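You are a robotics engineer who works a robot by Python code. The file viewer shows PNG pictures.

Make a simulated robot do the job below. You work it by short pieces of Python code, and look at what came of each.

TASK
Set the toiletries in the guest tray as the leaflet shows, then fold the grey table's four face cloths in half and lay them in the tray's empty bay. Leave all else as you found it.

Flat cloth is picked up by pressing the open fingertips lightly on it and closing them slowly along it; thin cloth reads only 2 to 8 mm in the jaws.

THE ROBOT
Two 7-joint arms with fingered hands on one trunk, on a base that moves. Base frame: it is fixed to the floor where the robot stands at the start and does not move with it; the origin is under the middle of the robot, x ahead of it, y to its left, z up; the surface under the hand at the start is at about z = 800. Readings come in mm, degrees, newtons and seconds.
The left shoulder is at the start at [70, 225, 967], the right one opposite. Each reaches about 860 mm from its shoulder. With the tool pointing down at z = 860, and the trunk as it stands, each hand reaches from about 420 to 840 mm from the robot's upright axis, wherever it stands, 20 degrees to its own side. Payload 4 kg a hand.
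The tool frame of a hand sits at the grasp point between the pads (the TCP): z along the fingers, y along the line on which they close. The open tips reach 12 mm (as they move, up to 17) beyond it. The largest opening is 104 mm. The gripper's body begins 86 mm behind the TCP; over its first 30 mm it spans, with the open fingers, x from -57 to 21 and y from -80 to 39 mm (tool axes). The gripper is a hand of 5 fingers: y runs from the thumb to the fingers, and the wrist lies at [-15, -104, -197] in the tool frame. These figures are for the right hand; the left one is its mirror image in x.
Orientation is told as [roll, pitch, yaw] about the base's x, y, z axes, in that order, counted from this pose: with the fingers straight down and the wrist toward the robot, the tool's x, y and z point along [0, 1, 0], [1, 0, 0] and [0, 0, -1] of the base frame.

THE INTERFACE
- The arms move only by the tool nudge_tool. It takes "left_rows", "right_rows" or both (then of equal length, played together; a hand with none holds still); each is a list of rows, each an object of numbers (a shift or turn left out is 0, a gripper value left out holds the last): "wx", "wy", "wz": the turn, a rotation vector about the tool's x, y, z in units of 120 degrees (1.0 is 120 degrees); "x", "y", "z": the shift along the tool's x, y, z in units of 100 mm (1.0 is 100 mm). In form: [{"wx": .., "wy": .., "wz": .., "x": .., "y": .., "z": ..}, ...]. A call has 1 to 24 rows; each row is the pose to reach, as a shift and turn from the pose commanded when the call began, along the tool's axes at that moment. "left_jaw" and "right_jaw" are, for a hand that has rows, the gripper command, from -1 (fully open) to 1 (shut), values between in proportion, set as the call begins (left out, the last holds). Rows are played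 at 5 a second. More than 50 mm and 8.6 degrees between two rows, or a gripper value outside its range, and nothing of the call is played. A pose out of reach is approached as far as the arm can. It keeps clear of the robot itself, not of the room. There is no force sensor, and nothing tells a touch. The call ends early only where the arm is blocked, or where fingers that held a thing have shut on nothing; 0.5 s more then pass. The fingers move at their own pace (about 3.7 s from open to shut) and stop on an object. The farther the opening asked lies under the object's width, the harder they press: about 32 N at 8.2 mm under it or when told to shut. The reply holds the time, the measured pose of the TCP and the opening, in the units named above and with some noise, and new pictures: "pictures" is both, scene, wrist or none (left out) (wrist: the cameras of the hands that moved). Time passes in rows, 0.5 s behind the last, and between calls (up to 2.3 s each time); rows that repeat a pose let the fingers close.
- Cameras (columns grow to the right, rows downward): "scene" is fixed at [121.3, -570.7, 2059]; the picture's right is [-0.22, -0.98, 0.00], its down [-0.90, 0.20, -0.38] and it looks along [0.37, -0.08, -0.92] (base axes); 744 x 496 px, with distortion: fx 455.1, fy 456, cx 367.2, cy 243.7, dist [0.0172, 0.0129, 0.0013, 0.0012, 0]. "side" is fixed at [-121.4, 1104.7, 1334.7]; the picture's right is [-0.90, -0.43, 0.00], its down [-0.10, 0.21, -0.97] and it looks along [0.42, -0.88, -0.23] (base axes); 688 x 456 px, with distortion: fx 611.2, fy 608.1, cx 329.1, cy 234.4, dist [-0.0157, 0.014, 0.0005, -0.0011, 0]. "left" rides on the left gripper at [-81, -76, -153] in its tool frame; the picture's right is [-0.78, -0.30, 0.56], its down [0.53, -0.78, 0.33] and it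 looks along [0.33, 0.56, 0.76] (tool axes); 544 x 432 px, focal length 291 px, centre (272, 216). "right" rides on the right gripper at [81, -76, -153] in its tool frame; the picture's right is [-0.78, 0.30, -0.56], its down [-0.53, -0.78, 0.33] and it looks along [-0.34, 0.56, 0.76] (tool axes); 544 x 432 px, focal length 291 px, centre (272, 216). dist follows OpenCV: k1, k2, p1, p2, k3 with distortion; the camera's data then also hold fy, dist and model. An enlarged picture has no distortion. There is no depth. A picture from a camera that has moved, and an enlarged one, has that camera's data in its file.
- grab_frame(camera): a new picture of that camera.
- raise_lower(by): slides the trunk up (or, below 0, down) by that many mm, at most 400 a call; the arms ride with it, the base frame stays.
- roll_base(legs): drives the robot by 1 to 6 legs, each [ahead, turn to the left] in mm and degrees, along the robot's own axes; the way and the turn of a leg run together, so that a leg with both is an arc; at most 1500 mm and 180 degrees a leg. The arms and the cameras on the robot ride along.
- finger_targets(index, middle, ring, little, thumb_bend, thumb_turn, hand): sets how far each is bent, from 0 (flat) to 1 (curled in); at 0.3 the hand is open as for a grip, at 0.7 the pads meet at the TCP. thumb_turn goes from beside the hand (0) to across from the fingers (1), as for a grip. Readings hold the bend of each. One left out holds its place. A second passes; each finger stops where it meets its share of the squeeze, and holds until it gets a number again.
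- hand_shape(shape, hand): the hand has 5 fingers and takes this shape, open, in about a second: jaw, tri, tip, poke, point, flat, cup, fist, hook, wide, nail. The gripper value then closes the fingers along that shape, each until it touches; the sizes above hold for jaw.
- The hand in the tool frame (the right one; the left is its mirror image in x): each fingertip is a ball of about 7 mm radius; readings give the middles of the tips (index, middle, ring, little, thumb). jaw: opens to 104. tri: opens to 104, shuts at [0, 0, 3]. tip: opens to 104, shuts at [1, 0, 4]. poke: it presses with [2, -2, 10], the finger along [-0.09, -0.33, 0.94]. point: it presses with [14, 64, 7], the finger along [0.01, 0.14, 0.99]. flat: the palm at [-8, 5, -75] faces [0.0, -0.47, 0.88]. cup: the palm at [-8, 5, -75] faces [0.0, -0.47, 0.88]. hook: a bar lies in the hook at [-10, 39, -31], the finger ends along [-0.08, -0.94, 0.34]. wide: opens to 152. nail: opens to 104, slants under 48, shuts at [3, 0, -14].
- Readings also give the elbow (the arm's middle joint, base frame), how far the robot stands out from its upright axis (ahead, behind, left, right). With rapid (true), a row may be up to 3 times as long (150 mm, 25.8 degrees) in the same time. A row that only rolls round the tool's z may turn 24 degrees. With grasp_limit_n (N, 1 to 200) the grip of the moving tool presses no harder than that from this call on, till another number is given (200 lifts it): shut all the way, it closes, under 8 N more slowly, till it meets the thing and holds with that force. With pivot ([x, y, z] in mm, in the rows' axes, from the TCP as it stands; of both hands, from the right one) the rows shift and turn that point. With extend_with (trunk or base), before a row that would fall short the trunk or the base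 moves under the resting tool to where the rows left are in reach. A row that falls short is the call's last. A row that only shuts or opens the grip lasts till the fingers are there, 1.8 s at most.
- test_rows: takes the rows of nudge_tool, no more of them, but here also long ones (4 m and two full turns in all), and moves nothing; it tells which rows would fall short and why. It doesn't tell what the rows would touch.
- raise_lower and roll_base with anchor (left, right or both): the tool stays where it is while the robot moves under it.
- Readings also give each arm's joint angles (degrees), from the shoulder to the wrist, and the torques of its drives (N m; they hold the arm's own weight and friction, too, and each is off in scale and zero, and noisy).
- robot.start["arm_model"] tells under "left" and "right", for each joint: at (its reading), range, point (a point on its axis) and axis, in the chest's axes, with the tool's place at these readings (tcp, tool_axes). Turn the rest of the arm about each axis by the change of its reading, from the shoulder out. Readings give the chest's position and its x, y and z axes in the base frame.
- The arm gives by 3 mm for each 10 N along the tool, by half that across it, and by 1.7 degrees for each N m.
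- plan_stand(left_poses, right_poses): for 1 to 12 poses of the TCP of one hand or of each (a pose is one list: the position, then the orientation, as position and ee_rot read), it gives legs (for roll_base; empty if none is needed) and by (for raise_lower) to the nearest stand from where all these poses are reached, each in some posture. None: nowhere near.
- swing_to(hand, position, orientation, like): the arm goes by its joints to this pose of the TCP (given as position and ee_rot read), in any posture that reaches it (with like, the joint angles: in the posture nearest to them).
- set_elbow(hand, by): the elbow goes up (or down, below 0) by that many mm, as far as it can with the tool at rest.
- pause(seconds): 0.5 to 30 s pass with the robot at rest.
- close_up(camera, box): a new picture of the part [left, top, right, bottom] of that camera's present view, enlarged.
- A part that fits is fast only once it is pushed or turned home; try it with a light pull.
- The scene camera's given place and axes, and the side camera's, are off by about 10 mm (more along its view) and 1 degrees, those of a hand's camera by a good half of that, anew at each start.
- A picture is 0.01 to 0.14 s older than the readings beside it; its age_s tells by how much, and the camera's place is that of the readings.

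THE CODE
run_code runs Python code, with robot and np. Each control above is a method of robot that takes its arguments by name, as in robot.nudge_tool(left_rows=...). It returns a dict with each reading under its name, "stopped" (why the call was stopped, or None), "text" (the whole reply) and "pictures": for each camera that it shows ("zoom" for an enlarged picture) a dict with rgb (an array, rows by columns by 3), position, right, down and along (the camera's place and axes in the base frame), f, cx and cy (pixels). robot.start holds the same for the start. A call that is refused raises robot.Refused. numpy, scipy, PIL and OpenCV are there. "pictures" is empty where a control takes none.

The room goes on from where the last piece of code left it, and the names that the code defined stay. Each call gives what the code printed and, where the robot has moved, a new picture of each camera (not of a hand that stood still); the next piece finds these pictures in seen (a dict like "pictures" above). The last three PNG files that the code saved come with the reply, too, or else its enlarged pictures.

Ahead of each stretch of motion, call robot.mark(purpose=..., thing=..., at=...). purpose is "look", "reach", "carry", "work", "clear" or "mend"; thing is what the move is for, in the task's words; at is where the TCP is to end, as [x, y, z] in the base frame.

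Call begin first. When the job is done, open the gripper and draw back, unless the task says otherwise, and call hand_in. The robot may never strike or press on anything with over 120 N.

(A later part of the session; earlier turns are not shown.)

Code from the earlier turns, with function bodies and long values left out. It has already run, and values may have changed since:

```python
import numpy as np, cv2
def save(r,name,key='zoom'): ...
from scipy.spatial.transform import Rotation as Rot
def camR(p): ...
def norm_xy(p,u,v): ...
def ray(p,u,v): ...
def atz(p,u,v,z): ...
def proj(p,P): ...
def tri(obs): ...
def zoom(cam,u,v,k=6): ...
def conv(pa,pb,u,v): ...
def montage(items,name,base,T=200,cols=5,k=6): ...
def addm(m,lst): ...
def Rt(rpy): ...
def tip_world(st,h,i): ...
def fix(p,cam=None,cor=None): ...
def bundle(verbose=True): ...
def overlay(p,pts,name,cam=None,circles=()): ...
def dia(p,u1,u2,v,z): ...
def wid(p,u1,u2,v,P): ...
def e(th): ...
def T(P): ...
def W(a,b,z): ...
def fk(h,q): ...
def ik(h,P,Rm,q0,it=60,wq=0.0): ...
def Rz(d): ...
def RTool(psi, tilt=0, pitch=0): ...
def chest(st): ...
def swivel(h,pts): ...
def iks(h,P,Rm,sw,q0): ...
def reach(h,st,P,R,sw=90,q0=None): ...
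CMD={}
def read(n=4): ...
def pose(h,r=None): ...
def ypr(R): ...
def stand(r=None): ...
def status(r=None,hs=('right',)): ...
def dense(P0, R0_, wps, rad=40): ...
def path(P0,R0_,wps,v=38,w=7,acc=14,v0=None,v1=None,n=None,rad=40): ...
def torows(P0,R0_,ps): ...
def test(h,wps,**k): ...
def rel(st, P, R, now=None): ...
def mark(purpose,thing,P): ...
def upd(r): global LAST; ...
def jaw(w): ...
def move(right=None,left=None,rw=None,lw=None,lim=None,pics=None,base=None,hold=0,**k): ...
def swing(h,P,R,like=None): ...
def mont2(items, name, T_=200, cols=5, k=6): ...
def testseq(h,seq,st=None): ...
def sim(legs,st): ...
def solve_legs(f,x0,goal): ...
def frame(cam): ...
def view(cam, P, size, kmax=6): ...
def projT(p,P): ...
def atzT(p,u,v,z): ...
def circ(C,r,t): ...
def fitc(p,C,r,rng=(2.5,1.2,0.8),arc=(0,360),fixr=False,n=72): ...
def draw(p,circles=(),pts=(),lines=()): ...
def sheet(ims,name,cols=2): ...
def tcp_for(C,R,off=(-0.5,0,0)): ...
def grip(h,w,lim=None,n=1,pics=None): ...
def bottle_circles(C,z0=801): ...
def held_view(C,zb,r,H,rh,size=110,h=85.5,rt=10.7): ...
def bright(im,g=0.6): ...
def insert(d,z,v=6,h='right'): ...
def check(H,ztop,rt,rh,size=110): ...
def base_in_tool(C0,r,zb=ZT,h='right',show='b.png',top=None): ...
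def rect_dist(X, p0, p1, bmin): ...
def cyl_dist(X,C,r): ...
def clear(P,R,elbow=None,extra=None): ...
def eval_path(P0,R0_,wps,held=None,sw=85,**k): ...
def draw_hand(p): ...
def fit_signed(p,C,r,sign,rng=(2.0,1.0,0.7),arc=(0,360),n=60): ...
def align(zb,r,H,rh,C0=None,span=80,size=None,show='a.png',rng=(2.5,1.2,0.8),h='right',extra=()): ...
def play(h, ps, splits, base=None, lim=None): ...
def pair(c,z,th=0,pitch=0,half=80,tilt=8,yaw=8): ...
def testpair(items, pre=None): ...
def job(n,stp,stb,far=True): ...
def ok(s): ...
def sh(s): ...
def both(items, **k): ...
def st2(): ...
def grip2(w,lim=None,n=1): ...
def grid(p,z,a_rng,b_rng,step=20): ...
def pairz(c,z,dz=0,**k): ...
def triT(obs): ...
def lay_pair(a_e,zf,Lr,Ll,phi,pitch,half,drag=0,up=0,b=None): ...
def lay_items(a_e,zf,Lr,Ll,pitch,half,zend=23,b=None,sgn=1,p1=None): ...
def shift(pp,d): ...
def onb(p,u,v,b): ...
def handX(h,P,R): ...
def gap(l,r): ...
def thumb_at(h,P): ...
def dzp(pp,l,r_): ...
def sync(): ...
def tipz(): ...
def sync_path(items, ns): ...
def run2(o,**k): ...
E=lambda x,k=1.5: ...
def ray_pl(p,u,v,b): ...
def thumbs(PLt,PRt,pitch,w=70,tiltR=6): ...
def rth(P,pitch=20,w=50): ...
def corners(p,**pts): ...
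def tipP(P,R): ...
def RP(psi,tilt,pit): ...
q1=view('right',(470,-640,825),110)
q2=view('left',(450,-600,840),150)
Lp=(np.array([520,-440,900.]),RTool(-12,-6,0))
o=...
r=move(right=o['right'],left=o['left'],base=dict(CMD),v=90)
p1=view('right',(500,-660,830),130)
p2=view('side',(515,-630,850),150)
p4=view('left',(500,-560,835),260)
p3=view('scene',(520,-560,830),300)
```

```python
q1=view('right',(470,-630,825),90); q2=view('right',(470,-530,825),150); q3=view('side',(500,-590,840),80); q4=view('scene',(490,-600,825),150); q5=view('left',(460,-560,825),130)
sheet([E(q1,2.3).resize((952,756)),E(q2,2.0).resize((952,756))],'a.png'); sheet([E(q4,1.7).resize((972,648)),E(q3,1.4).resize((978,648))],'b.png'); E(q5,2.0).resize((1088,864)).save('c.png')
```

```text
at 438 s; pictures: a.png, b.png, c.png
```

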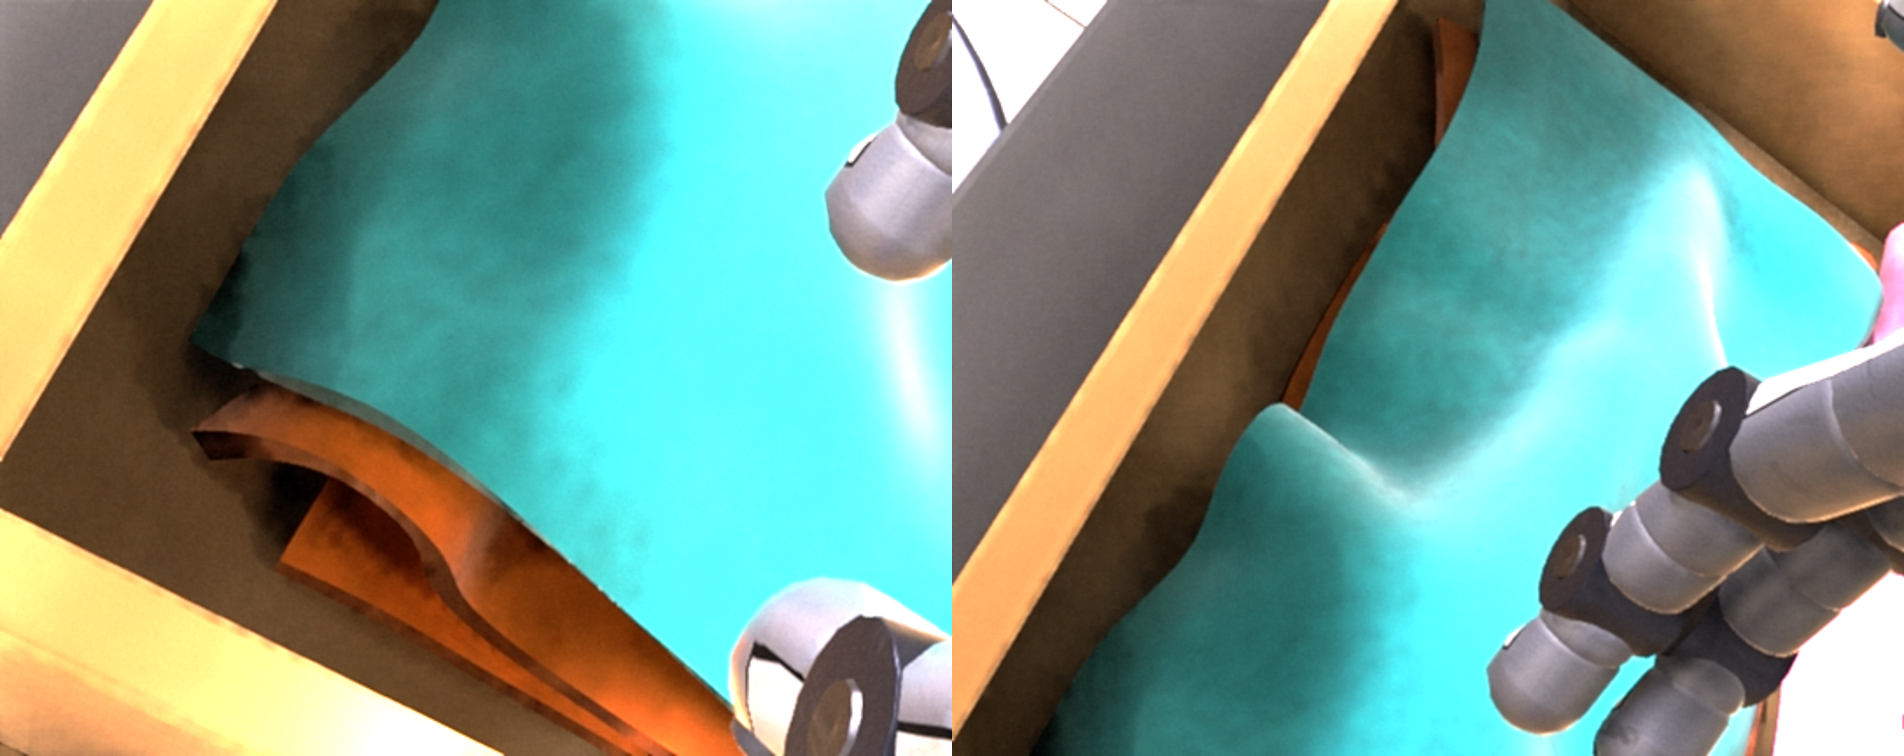

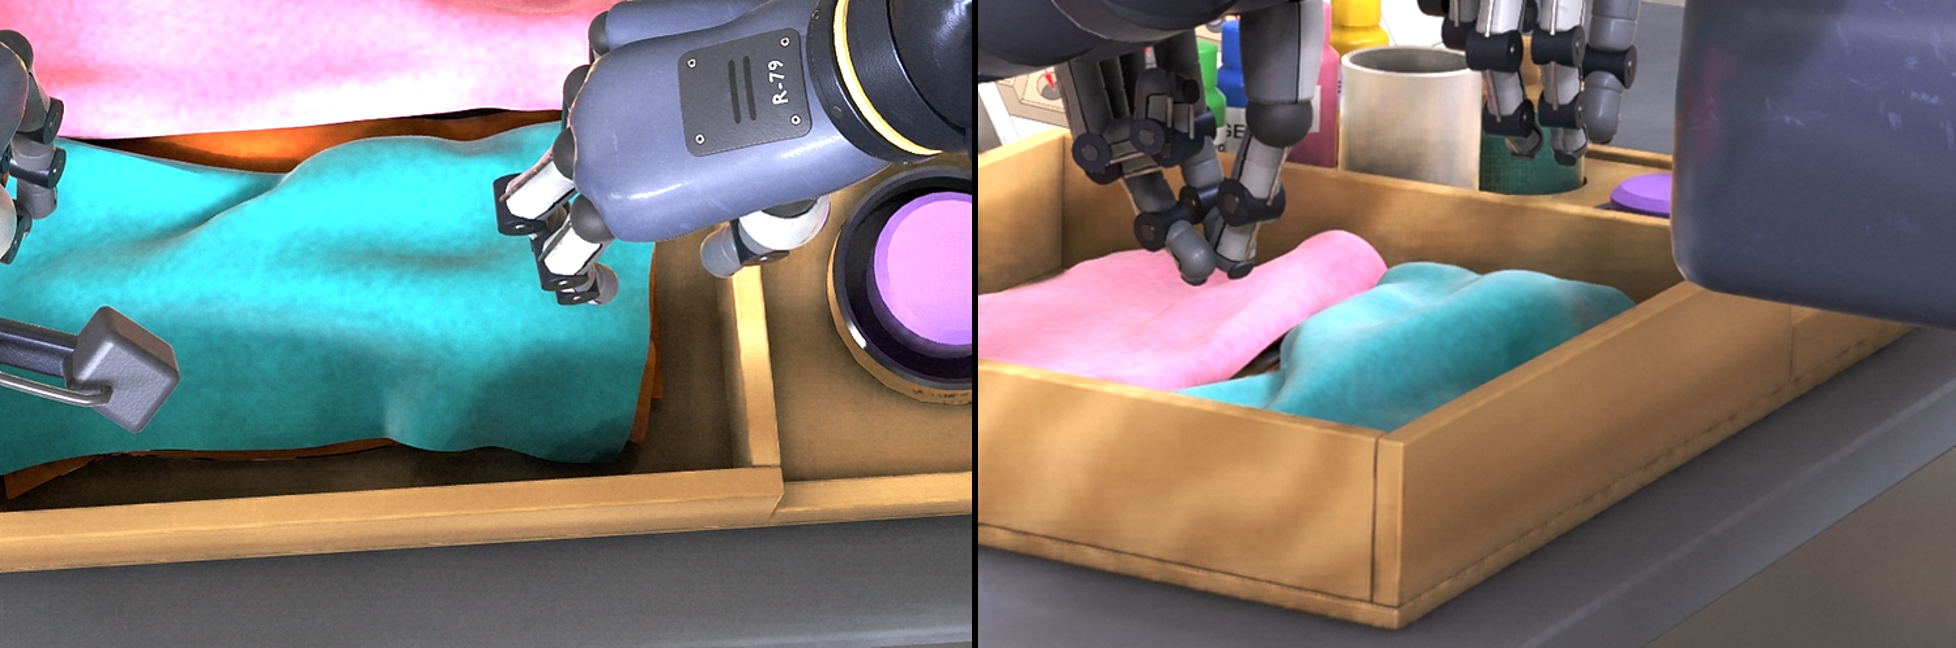

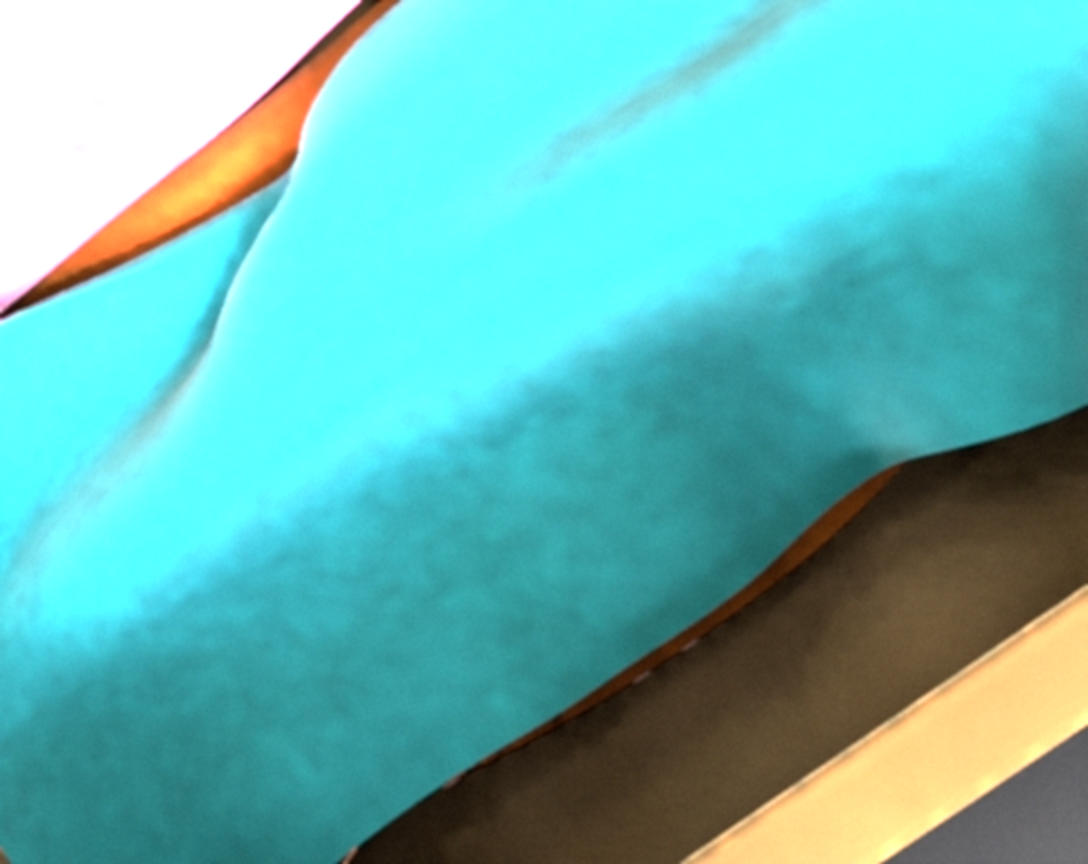

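```python
k=972/744
for nm,uv,z in [('fold L',(60,138),835),('fold L2',(150,157),830),('dip',(270,176),825),('bulge',(390,136),842),('b2',(470,141),840),('fold R',(555,123),838),('corner R',(618,463),815),('edge R',(650,300),825),('pink',(100,138),835),('pink R',(540,110),830)]:
    print(nm,np.round(atzT(q4,uv[0]/k,uv[1]/k,z),1))
k2=978/688
for nm,uv,b in [('foldcrest',(1425,262),-640),('valley',(1480,274),-640),('crest',(1515,270),-610),('bulge',(1300,330),-545),('pinkloop',(1340,230),-655)]:
    print(nm,np.round(onb(q3,(uv[0]-978)/k2,uv[1]/k2,b),1))
s1=view('left',(545,-450,830),110); s2=view('right',(545,-450,830),150); s3=view('left',(550,-630,835),130)
sheet([E(s1,1.4).resize((816,648)),E(s2,1.5).resize((816,648)),E(s3,1.3).resize((816,648))],'a.png')
```

```text
fold L [ 563.8 -453.8  835. ]
fold L2 [ 556.3 -485.1  830. ]
dip [ 548.2 -527.3  825. ]
bulge [ 555.5 -570.5  842. ]
b2 [ 552.5 -598.6  840. ]
fold R [ 557.8 -629.2  838. ]
corner R [ 441.2 -642.9  815. ]
edge R [ 495.5 -658.2  825. ]
pink [ 563.  -467.9  835. ]
pink R [ 565.2 -624.8  830. ]
foldcrest [ 542.7 -640.   845.8]
valley [ 519.7 -640.   844.6]
crest [ 491.4 -610.   856.9]
bulge [ 545.1 -545.   840.5]
pinkloop [ 586.5 -655.   848.7]
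at 438 s; pictures: a.png
```

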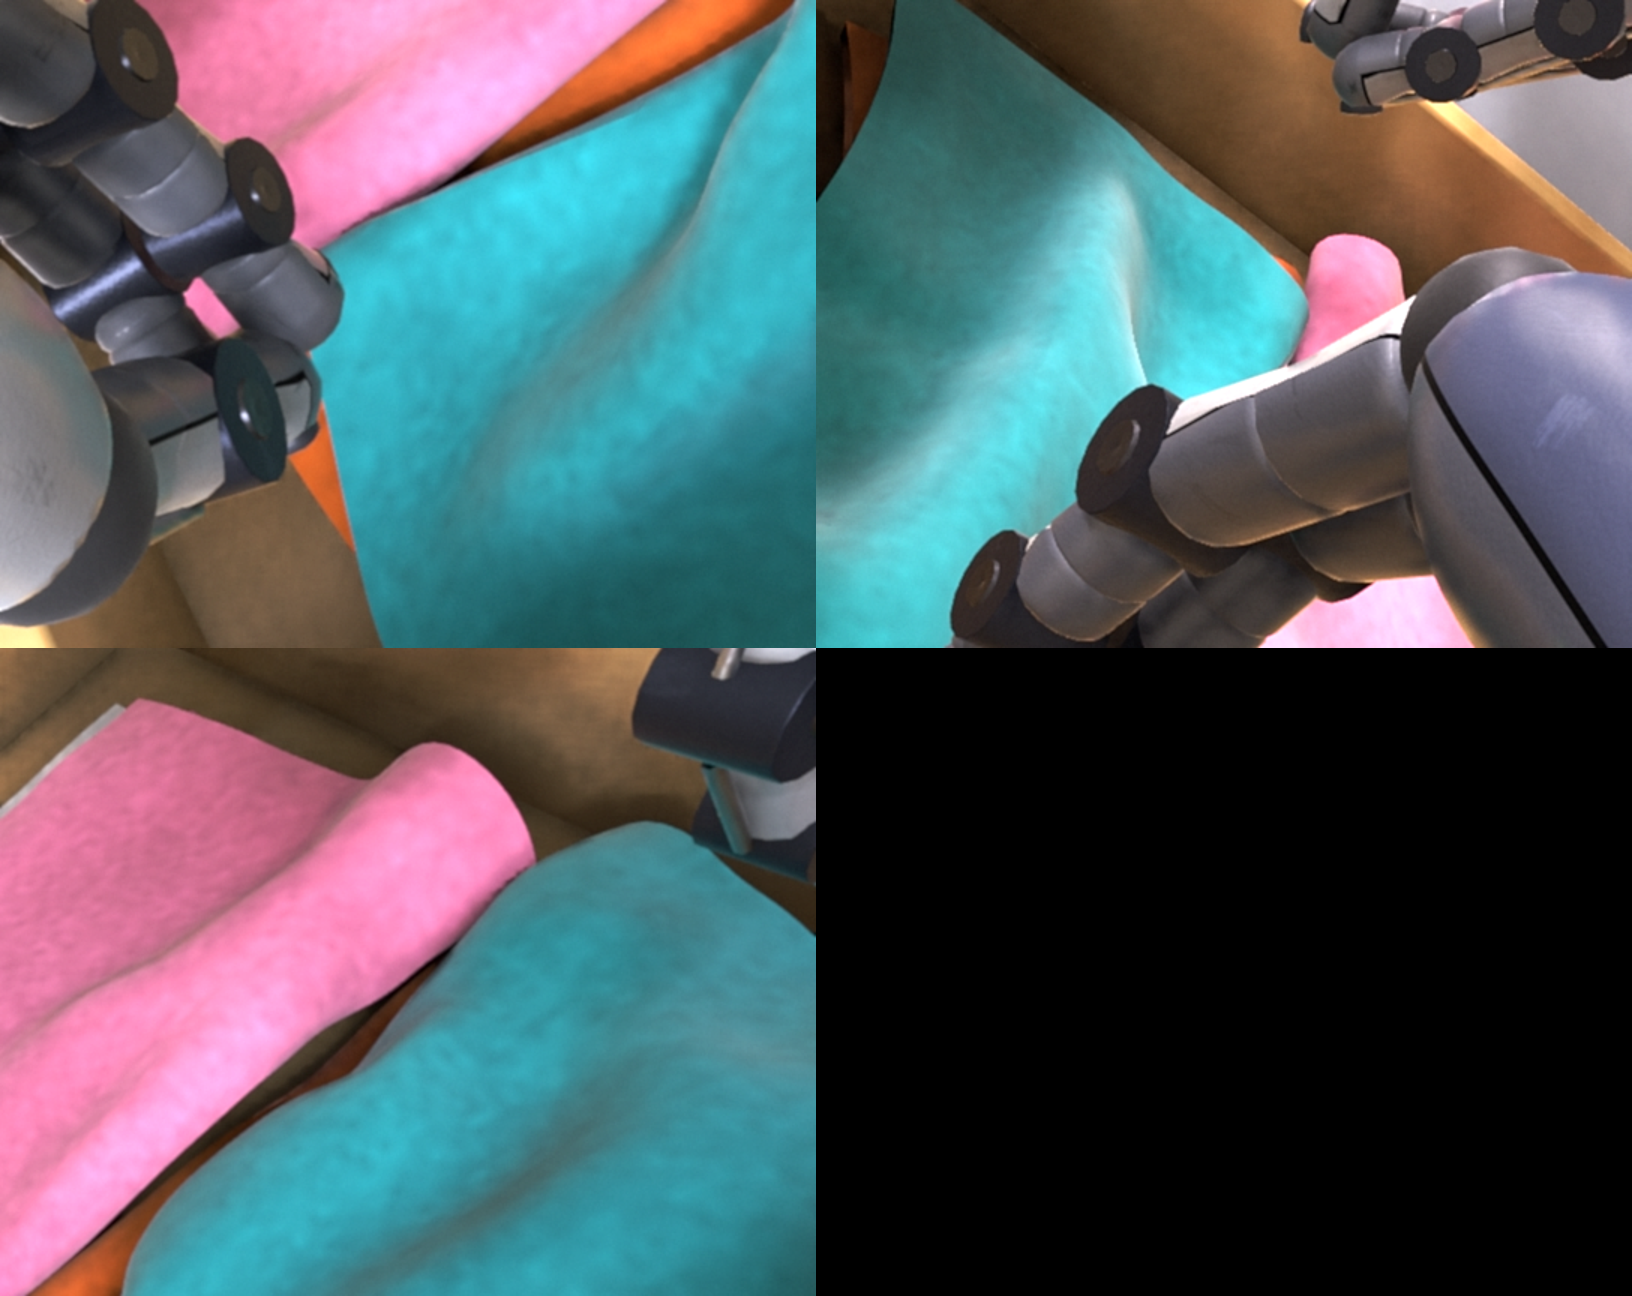

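```python
def PP(aL,aR,bL,bR,z,pit=0,yaw=9,tilt=6,zR=None):
    Rq=Rot.from_euler('y',-pit,degrees=True).as_matrix()
    return {'left':(np.array([aL,bL,z],float),Rq@RTool(-yaw,-tilt-2,0)),'right':(np.array([aR,bR,z if zR is None else zR],float),Rq@RTool(yaw,tilt,0))}
K1=PP(528,536,-452,-630,875,-1); K2=PP(528,536,-452,-630,832,-1,zR=833); K3=PP(500,500,-446,-630,900); K4=PP(455,455,-442,-632,950); K5=PP(545,545,-442,-632,845)
for x in (K1,K2,K3,K4,K5): print(round(gap(x['left'],x['right']),1),end=' ')
mid={'left':K1['left'],'right':(np.array([515,-640,900.]),RTool(45,4,0))}
print(testpair([(None,x) for x in (mid,K1,K2,K3,K4,K5)]))
X,rr=handX('right',*K2['right']); m=X[:,1]-rr<-680; print('over divider: lowest',(X[m,2]-rr[m]).min())
X,rr=handX('left',*K2['left']); m=X[:,1]+rr>-386; print('over left wall: lowest',(X[m,2]-rr[m]).min())
```

```text
33.5 33.5 39.2 45.2 45.2 every row is in reach
over divider: lowest 870.7713536554046
over left wall: lowest 897.9155293877926
at 438 s; pictures: scene, side
```

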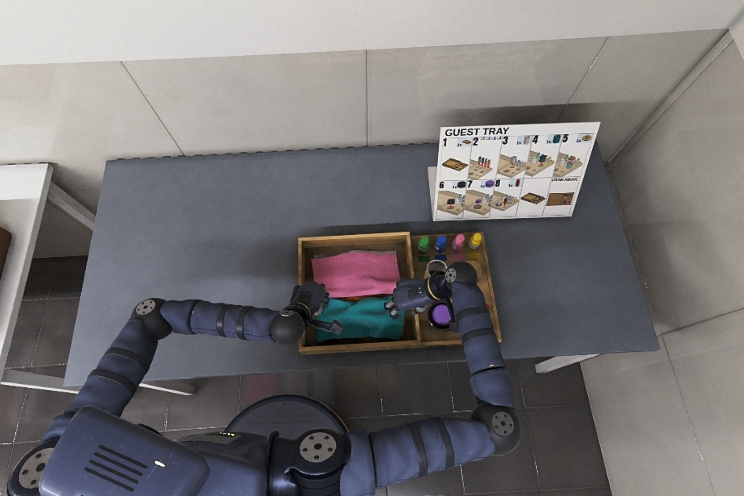

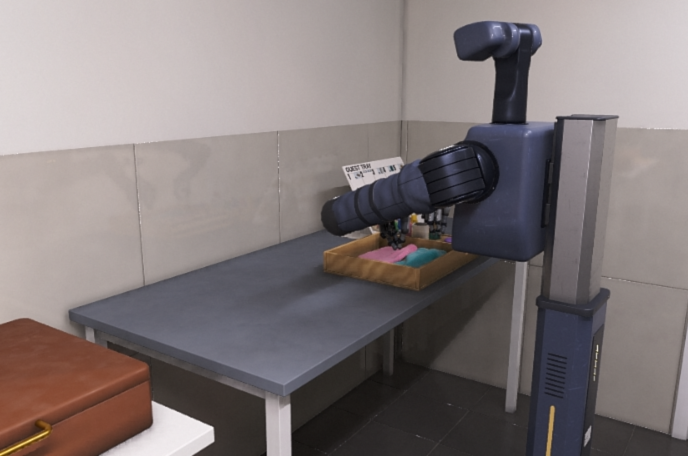

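```python
mark('mend','teal face cloth',(536,-630,834))
K2=PP(528,536,-452,-630,833,-1,zR=834.5)
r=move(right=[mid['right']+(20,),K1['right']+(12,),K2['right']],left=[K1['left']+(12,),K2['left']],lw=35,rw=32,base=dict(CMD),v=90)
print(r['left_fingertips'],r['right_fingertips']); tipz()
print(pose('left')[0],pose('right')[0])
p1=view('right',(535,-630,830),130); p4=view('left',(528,-455,830),130); p5=view('right',(528,-455,830),130); p6=view('left',(535,-630,830),130)
sheet([E(p4,1.5).resize((816,648)),E(p1,1.5).resize((816,648)),E(p5,1.5).resize((816,648)),E(p6,1.5).resize((816,648))],'a.png')
```

```text
[[-9.0, 24.0, 4.1], [8.8, 24.3, 3.8], [25.0, -6.8, -54.2], [36.5, -8.2, -62.4], [0.1, -25.4, 3.5]] [[9.2, 23.1, 4.0], [-8.8, 22.6, 4.1], [-25.7, -6.4, -54.4], [-36.6, -7.7, -61.7], [0.0, -22.8, 3.8]]
left tip centres [[550.2, -465.4, 832.1], [553.2, -448.0, 829.9], [502.8, -448.8, 832.3]]
right tip centres [[557.2, -616.2, 832.9], [559.4, -633.9, 830.8], [513.3, -632.4, 832.6]]
[ 528.  -452.3  835.3] [ 535.9 -629.3  836.1]
at 442 s; pictures: scene, right, left, side, a.png
```

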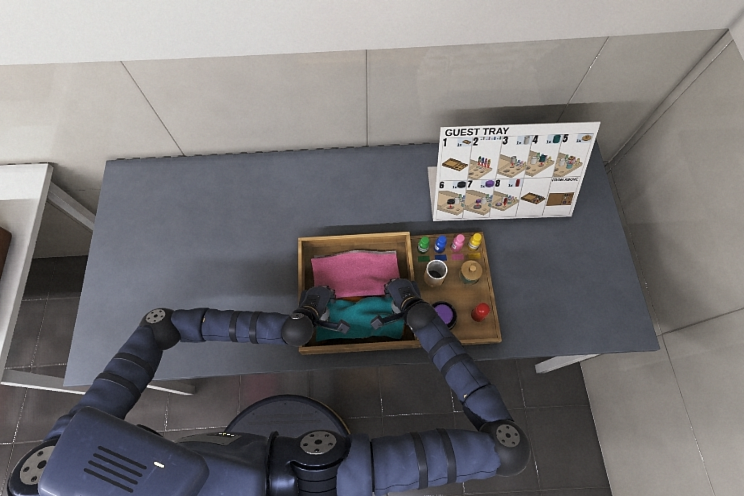

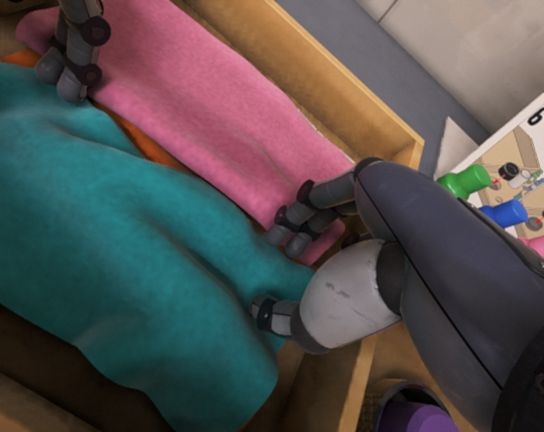

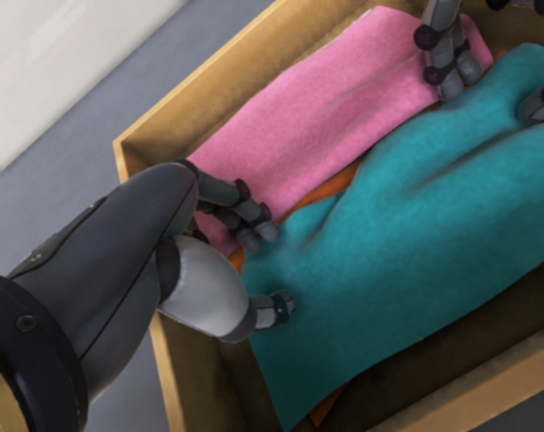

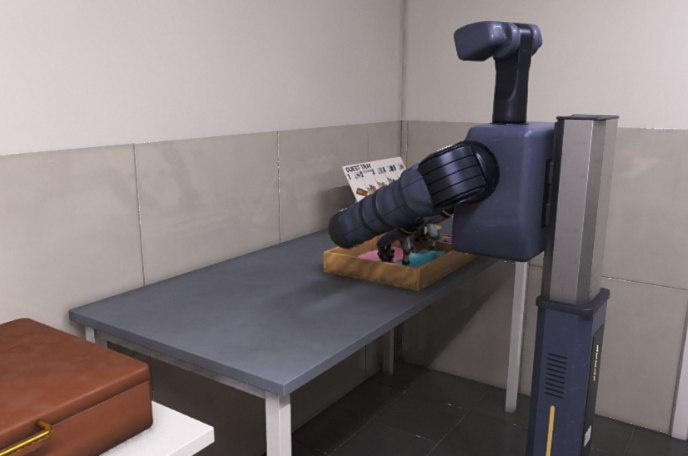

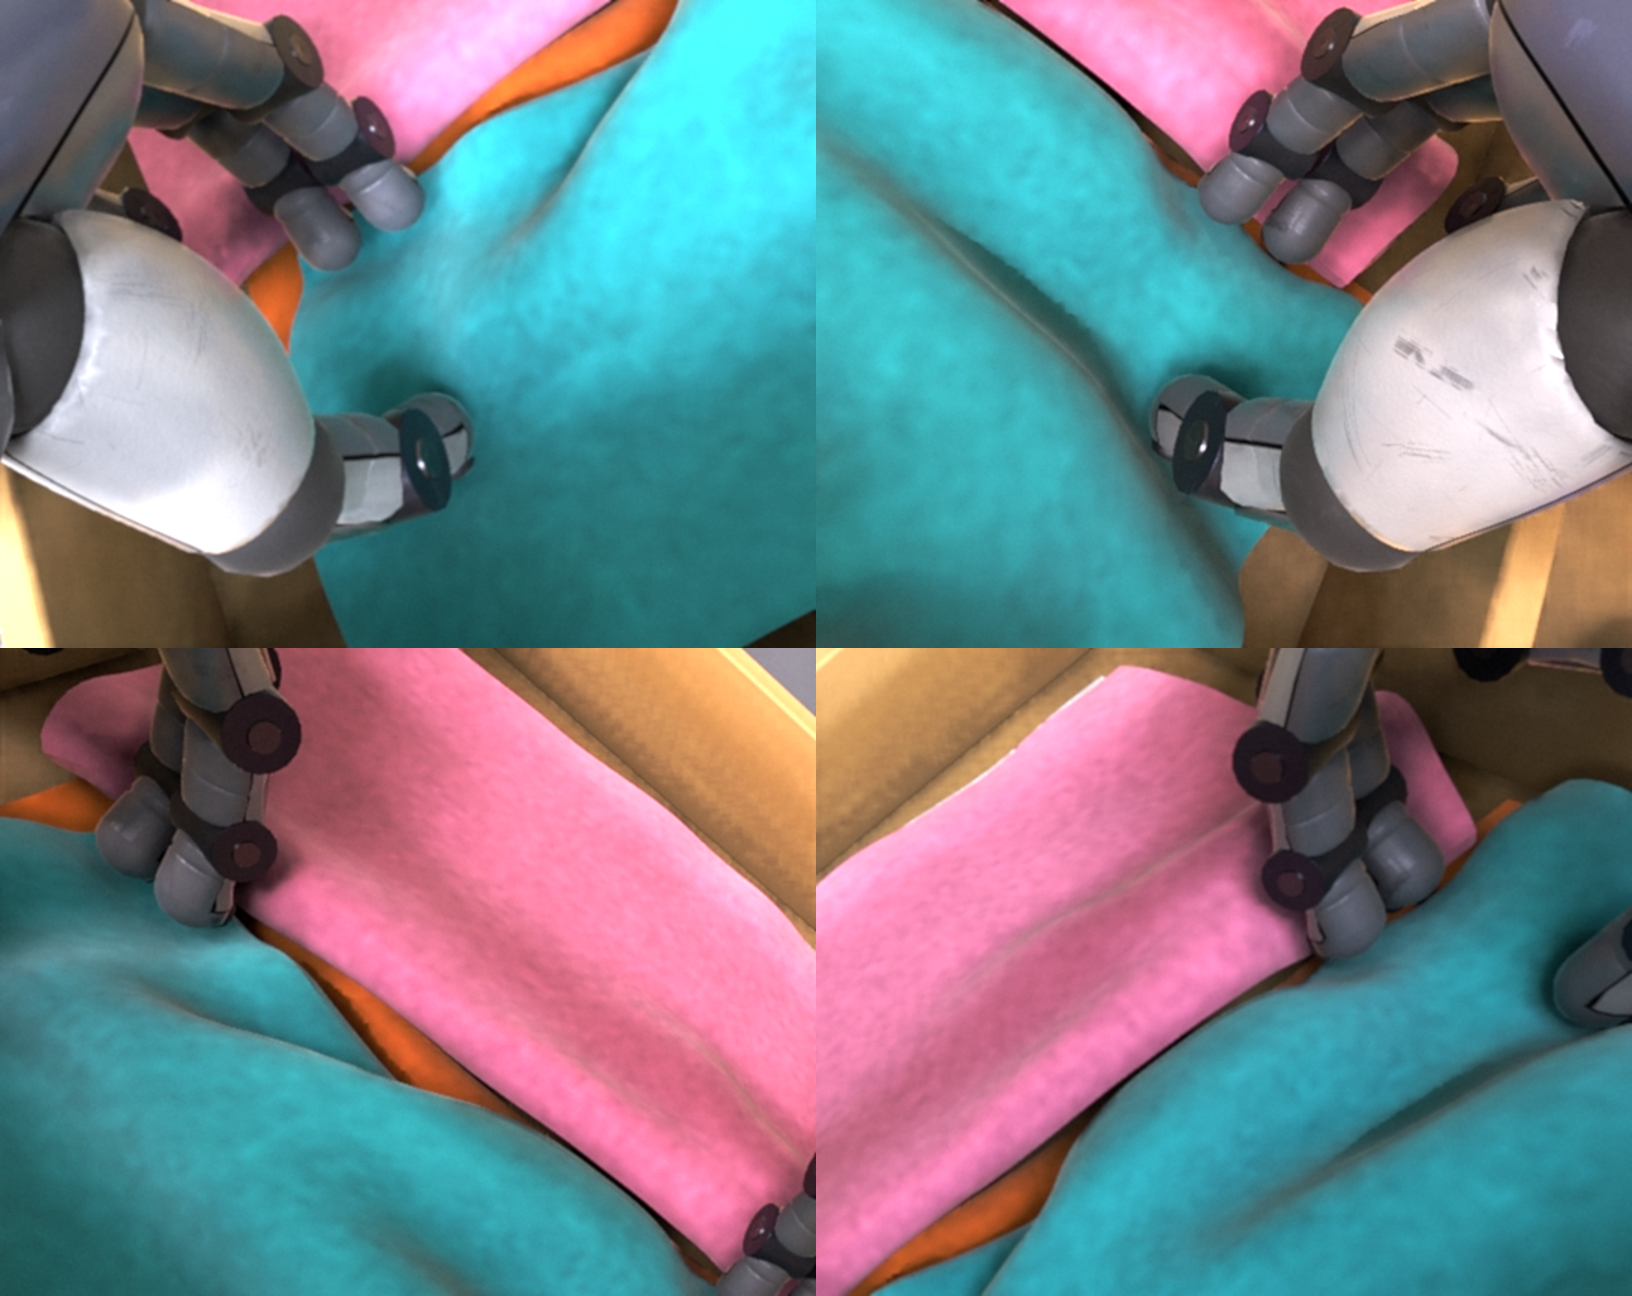

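```python
def sh(h,d): return (CMD[h][0]+np.array(d,float),CMD[h][1])
r=move(left=[sh('left',(0,0,-3))],right=[sh('right',(-1,0,-3.5))],base=dict(CMD),n=1)
r=move(left=[sh('left',(-4,0,0.5))],right=[sh('right',(-4,0,0.5))],lw=0,rw=0,lim=15,base=dict(CMD),n=7)
print(r['left_fingertips'],r['right_fingertips']); tipz()
p1=view('right',(535,-630,830),130); p4=view('left',(528,-455,830),130)
sheet([E(p4,1.5).resize((816,648)),E(p1,1.5).resize((816,648))],'a.png')
```

```text
[[-8.8, 5.2, 5.4], [9.4, 8.7, 1.9], [24.6, -4.5, -65.8], [36.2, -4.6, -70.6], [-0.3, -10.3, 2.8]] [[9.1, -0.1, 4.4], [-8.0, 3.2, 4.2], [-24.6, -5.0, -66.4], [-37.5, -4.7, -70.9], [0.2, -16.3, 3.0]]
left tip centres [[529.7, -462.5, 828.8], [536.0, -444.8, 829.6], [515.8, -451.5, 830.5]]
right tip centres [[530.8, -619.6, 830.1], [536.8, -635.9, 828.4], [516.3, -631.1, 830.7]]
at 446 s; pictures: scene, right, left, side, a.png
```

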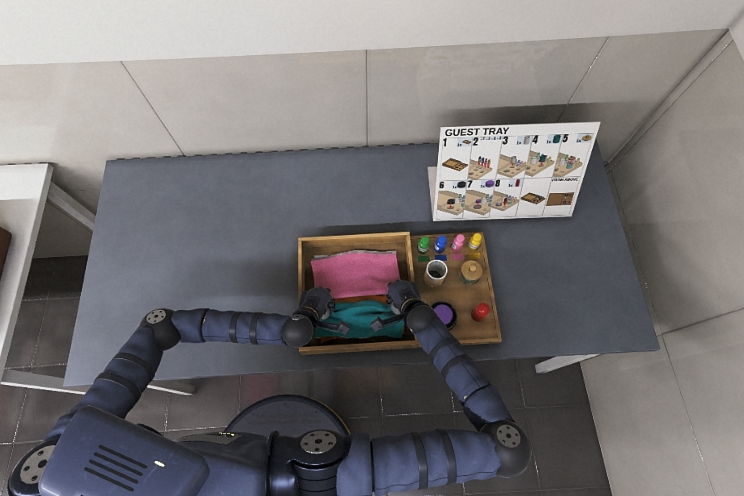

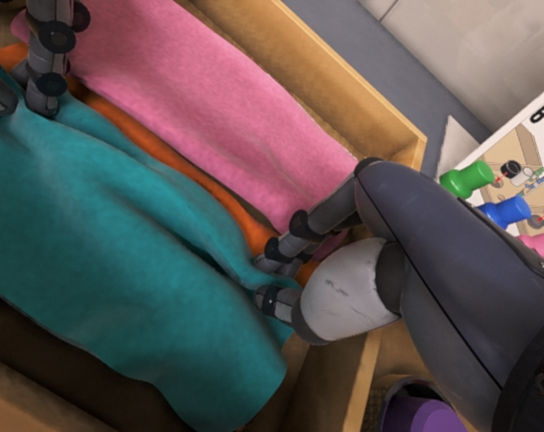

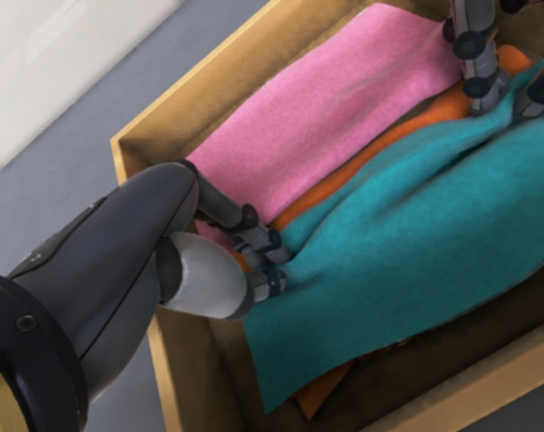

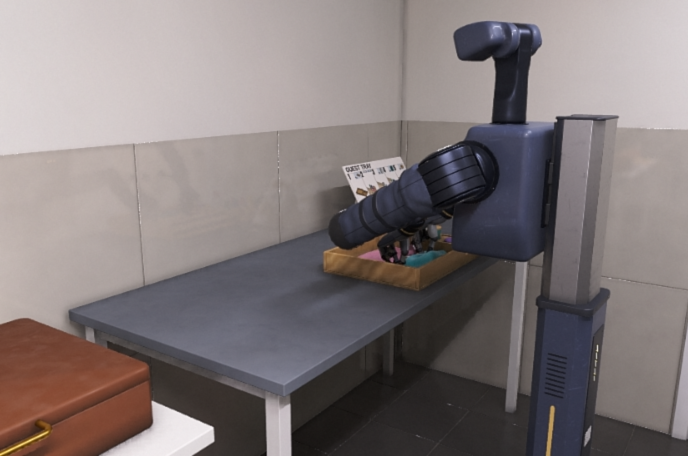

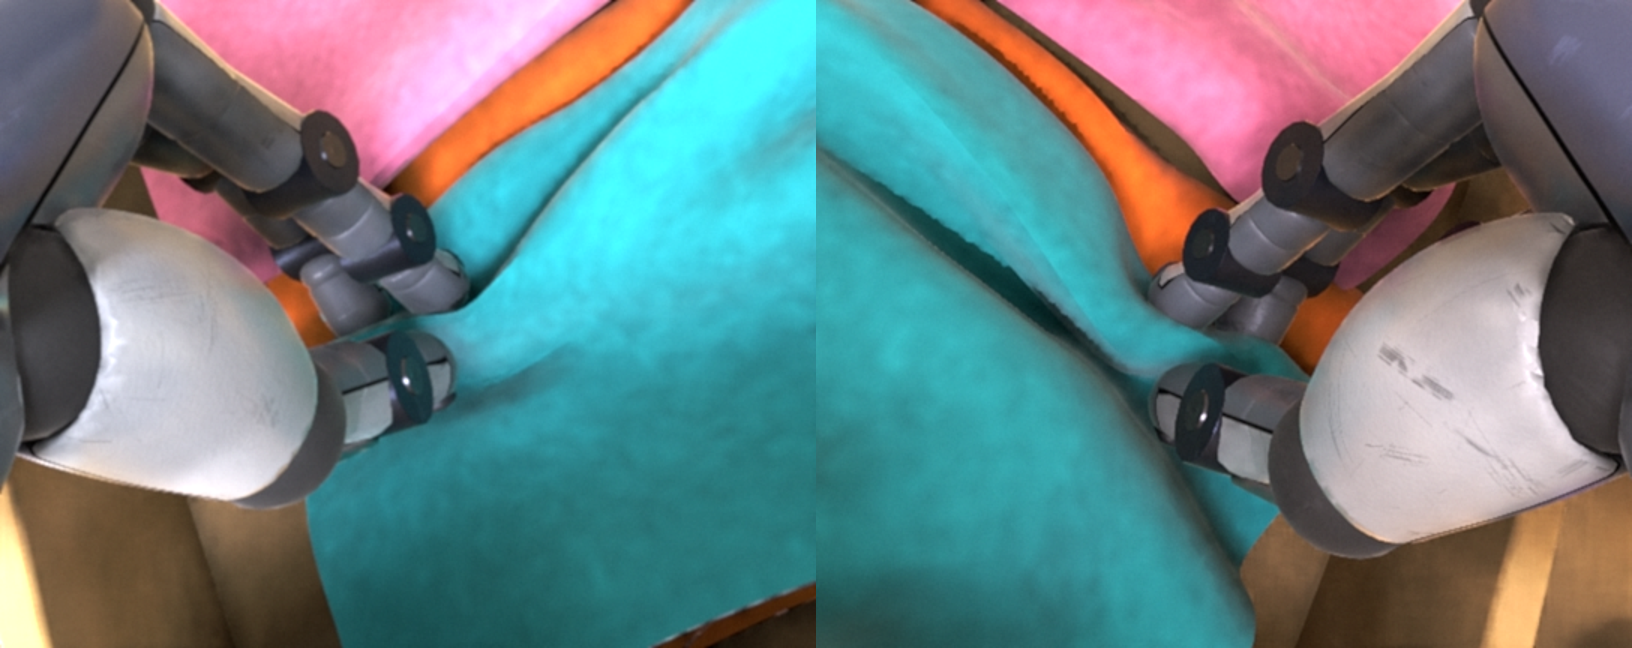

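```python
K3=PP(515,518,-449,-631,885,-1); K4=PP(480,482,-445,-632,965,0)
mark('mend','teal face cloth',(482,-632,965))
r=both([(K3,25),(K4,)],base=dict(CMD),v=80)
print(r['left_fingertips'],r['right_fingertips']); tipz()
p1=view('right',(475,-560,890),300); p2=view('side',(480,-540,900),220); p4=view('left',(475,-520,890),300); p3=view('scene',(500,-540,860),330)
sheet([E(p4,1.4).resize((816,648)),E(p1,1.4).resize((816,648))],'a.png'); sheet([E(p3,1.3).resize((972,648)),E(p2,1.2).resize((978,648))],'b.png')
```

```text
[[-8.8, 5.2, 5.4], [9.4, 8.7, 1.9], [24.6, -4.5, -65.8], [36.2, -4.6, -70.6], [-0.3, -10.3, 2.8]] [[9.5, -0.9, 3.7], [-8.0, 3.2, 4.2], [-24.6, -5.0, -66.4], [-37.5, -4.7, -70.9], [0.2, -16.3, 3.0]]
left tip centres [[483.0, -455.7, 961.6], [489.3, -438.0, 962.4], [469.1, -444.7, 963.0]]
right tip centres [[479.1, -622.0, 962.9], [485.9, -638.5, 960.6], [465.3, -633.7, 962.7]]
at 449 s; pictures: scene, right, left, side, a.png, b.png
```

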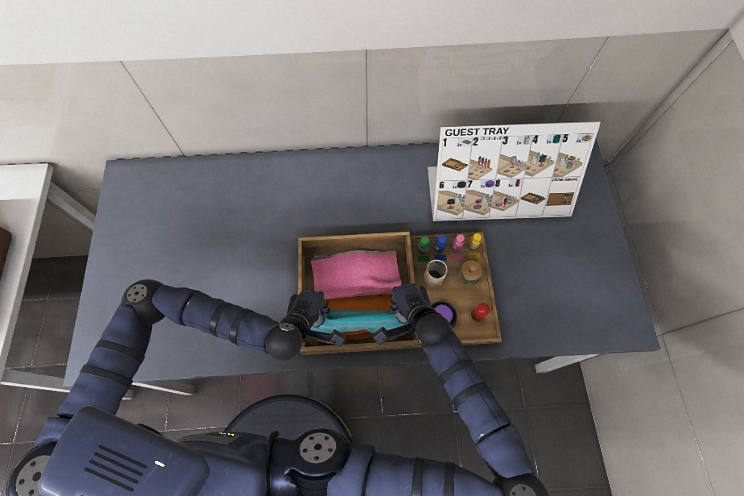

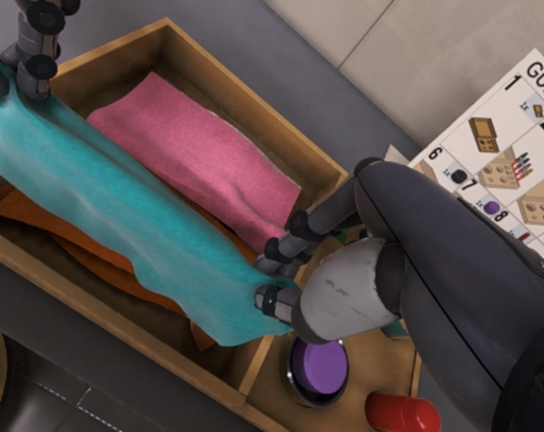

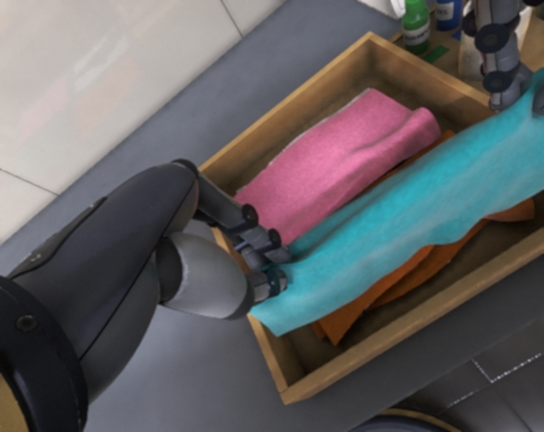

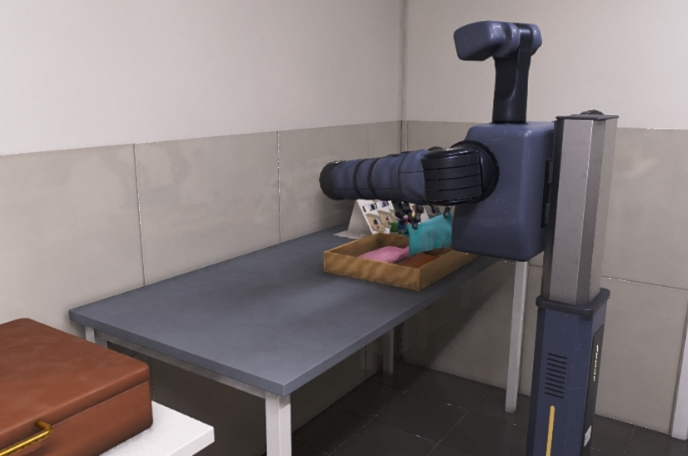

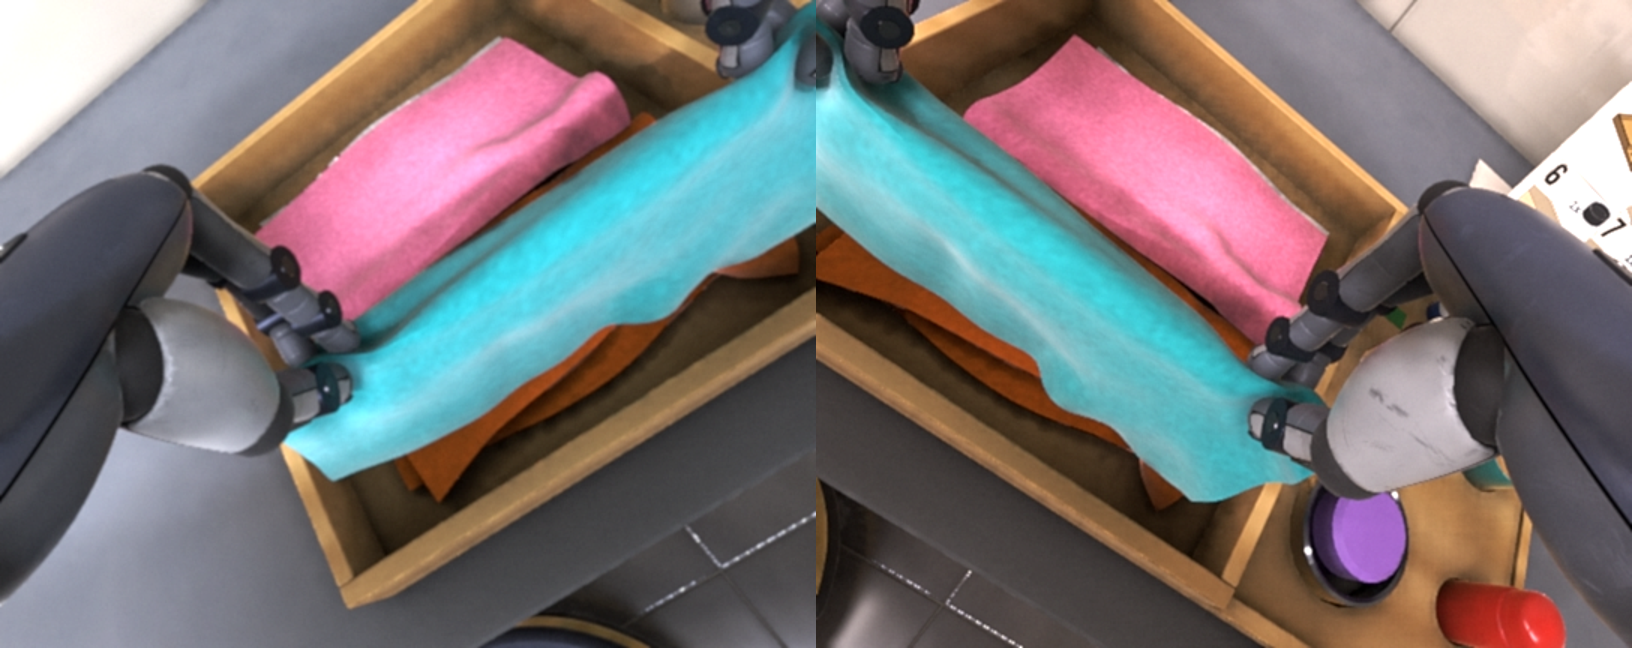

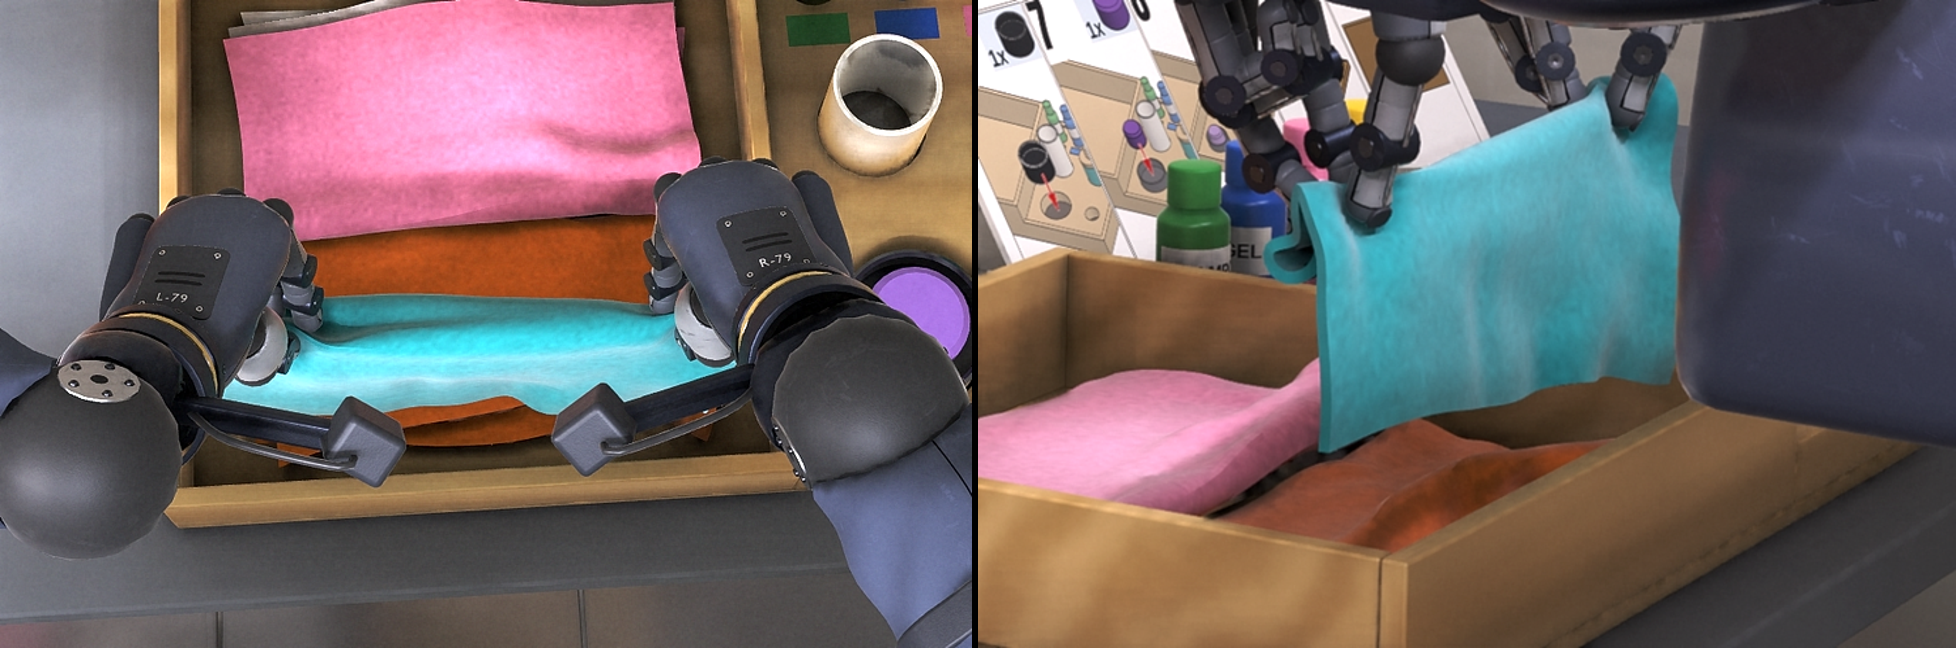

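```python
q1=view('right',(470,-550,825),200); q2=view('left',(470,-520,825),200); q3=view('side',(480,-440,915),70); q4=view('scene',(480,-540,825),190); q5=view('side',(490,-580,835),70)
sheet([E(q2,1.8).resize((952,756)),E(q1,1.8).resize((952,756))],'a.png'); sheet([E(q3,1.5).resize((978,648)),E(q5,1.7).resize((978,648))],'b.png'); E(q4,1.7).resize((1116,750)).save('c.png')
```

```text
at 449 s; pictures: a.png, b.png, c.png
```

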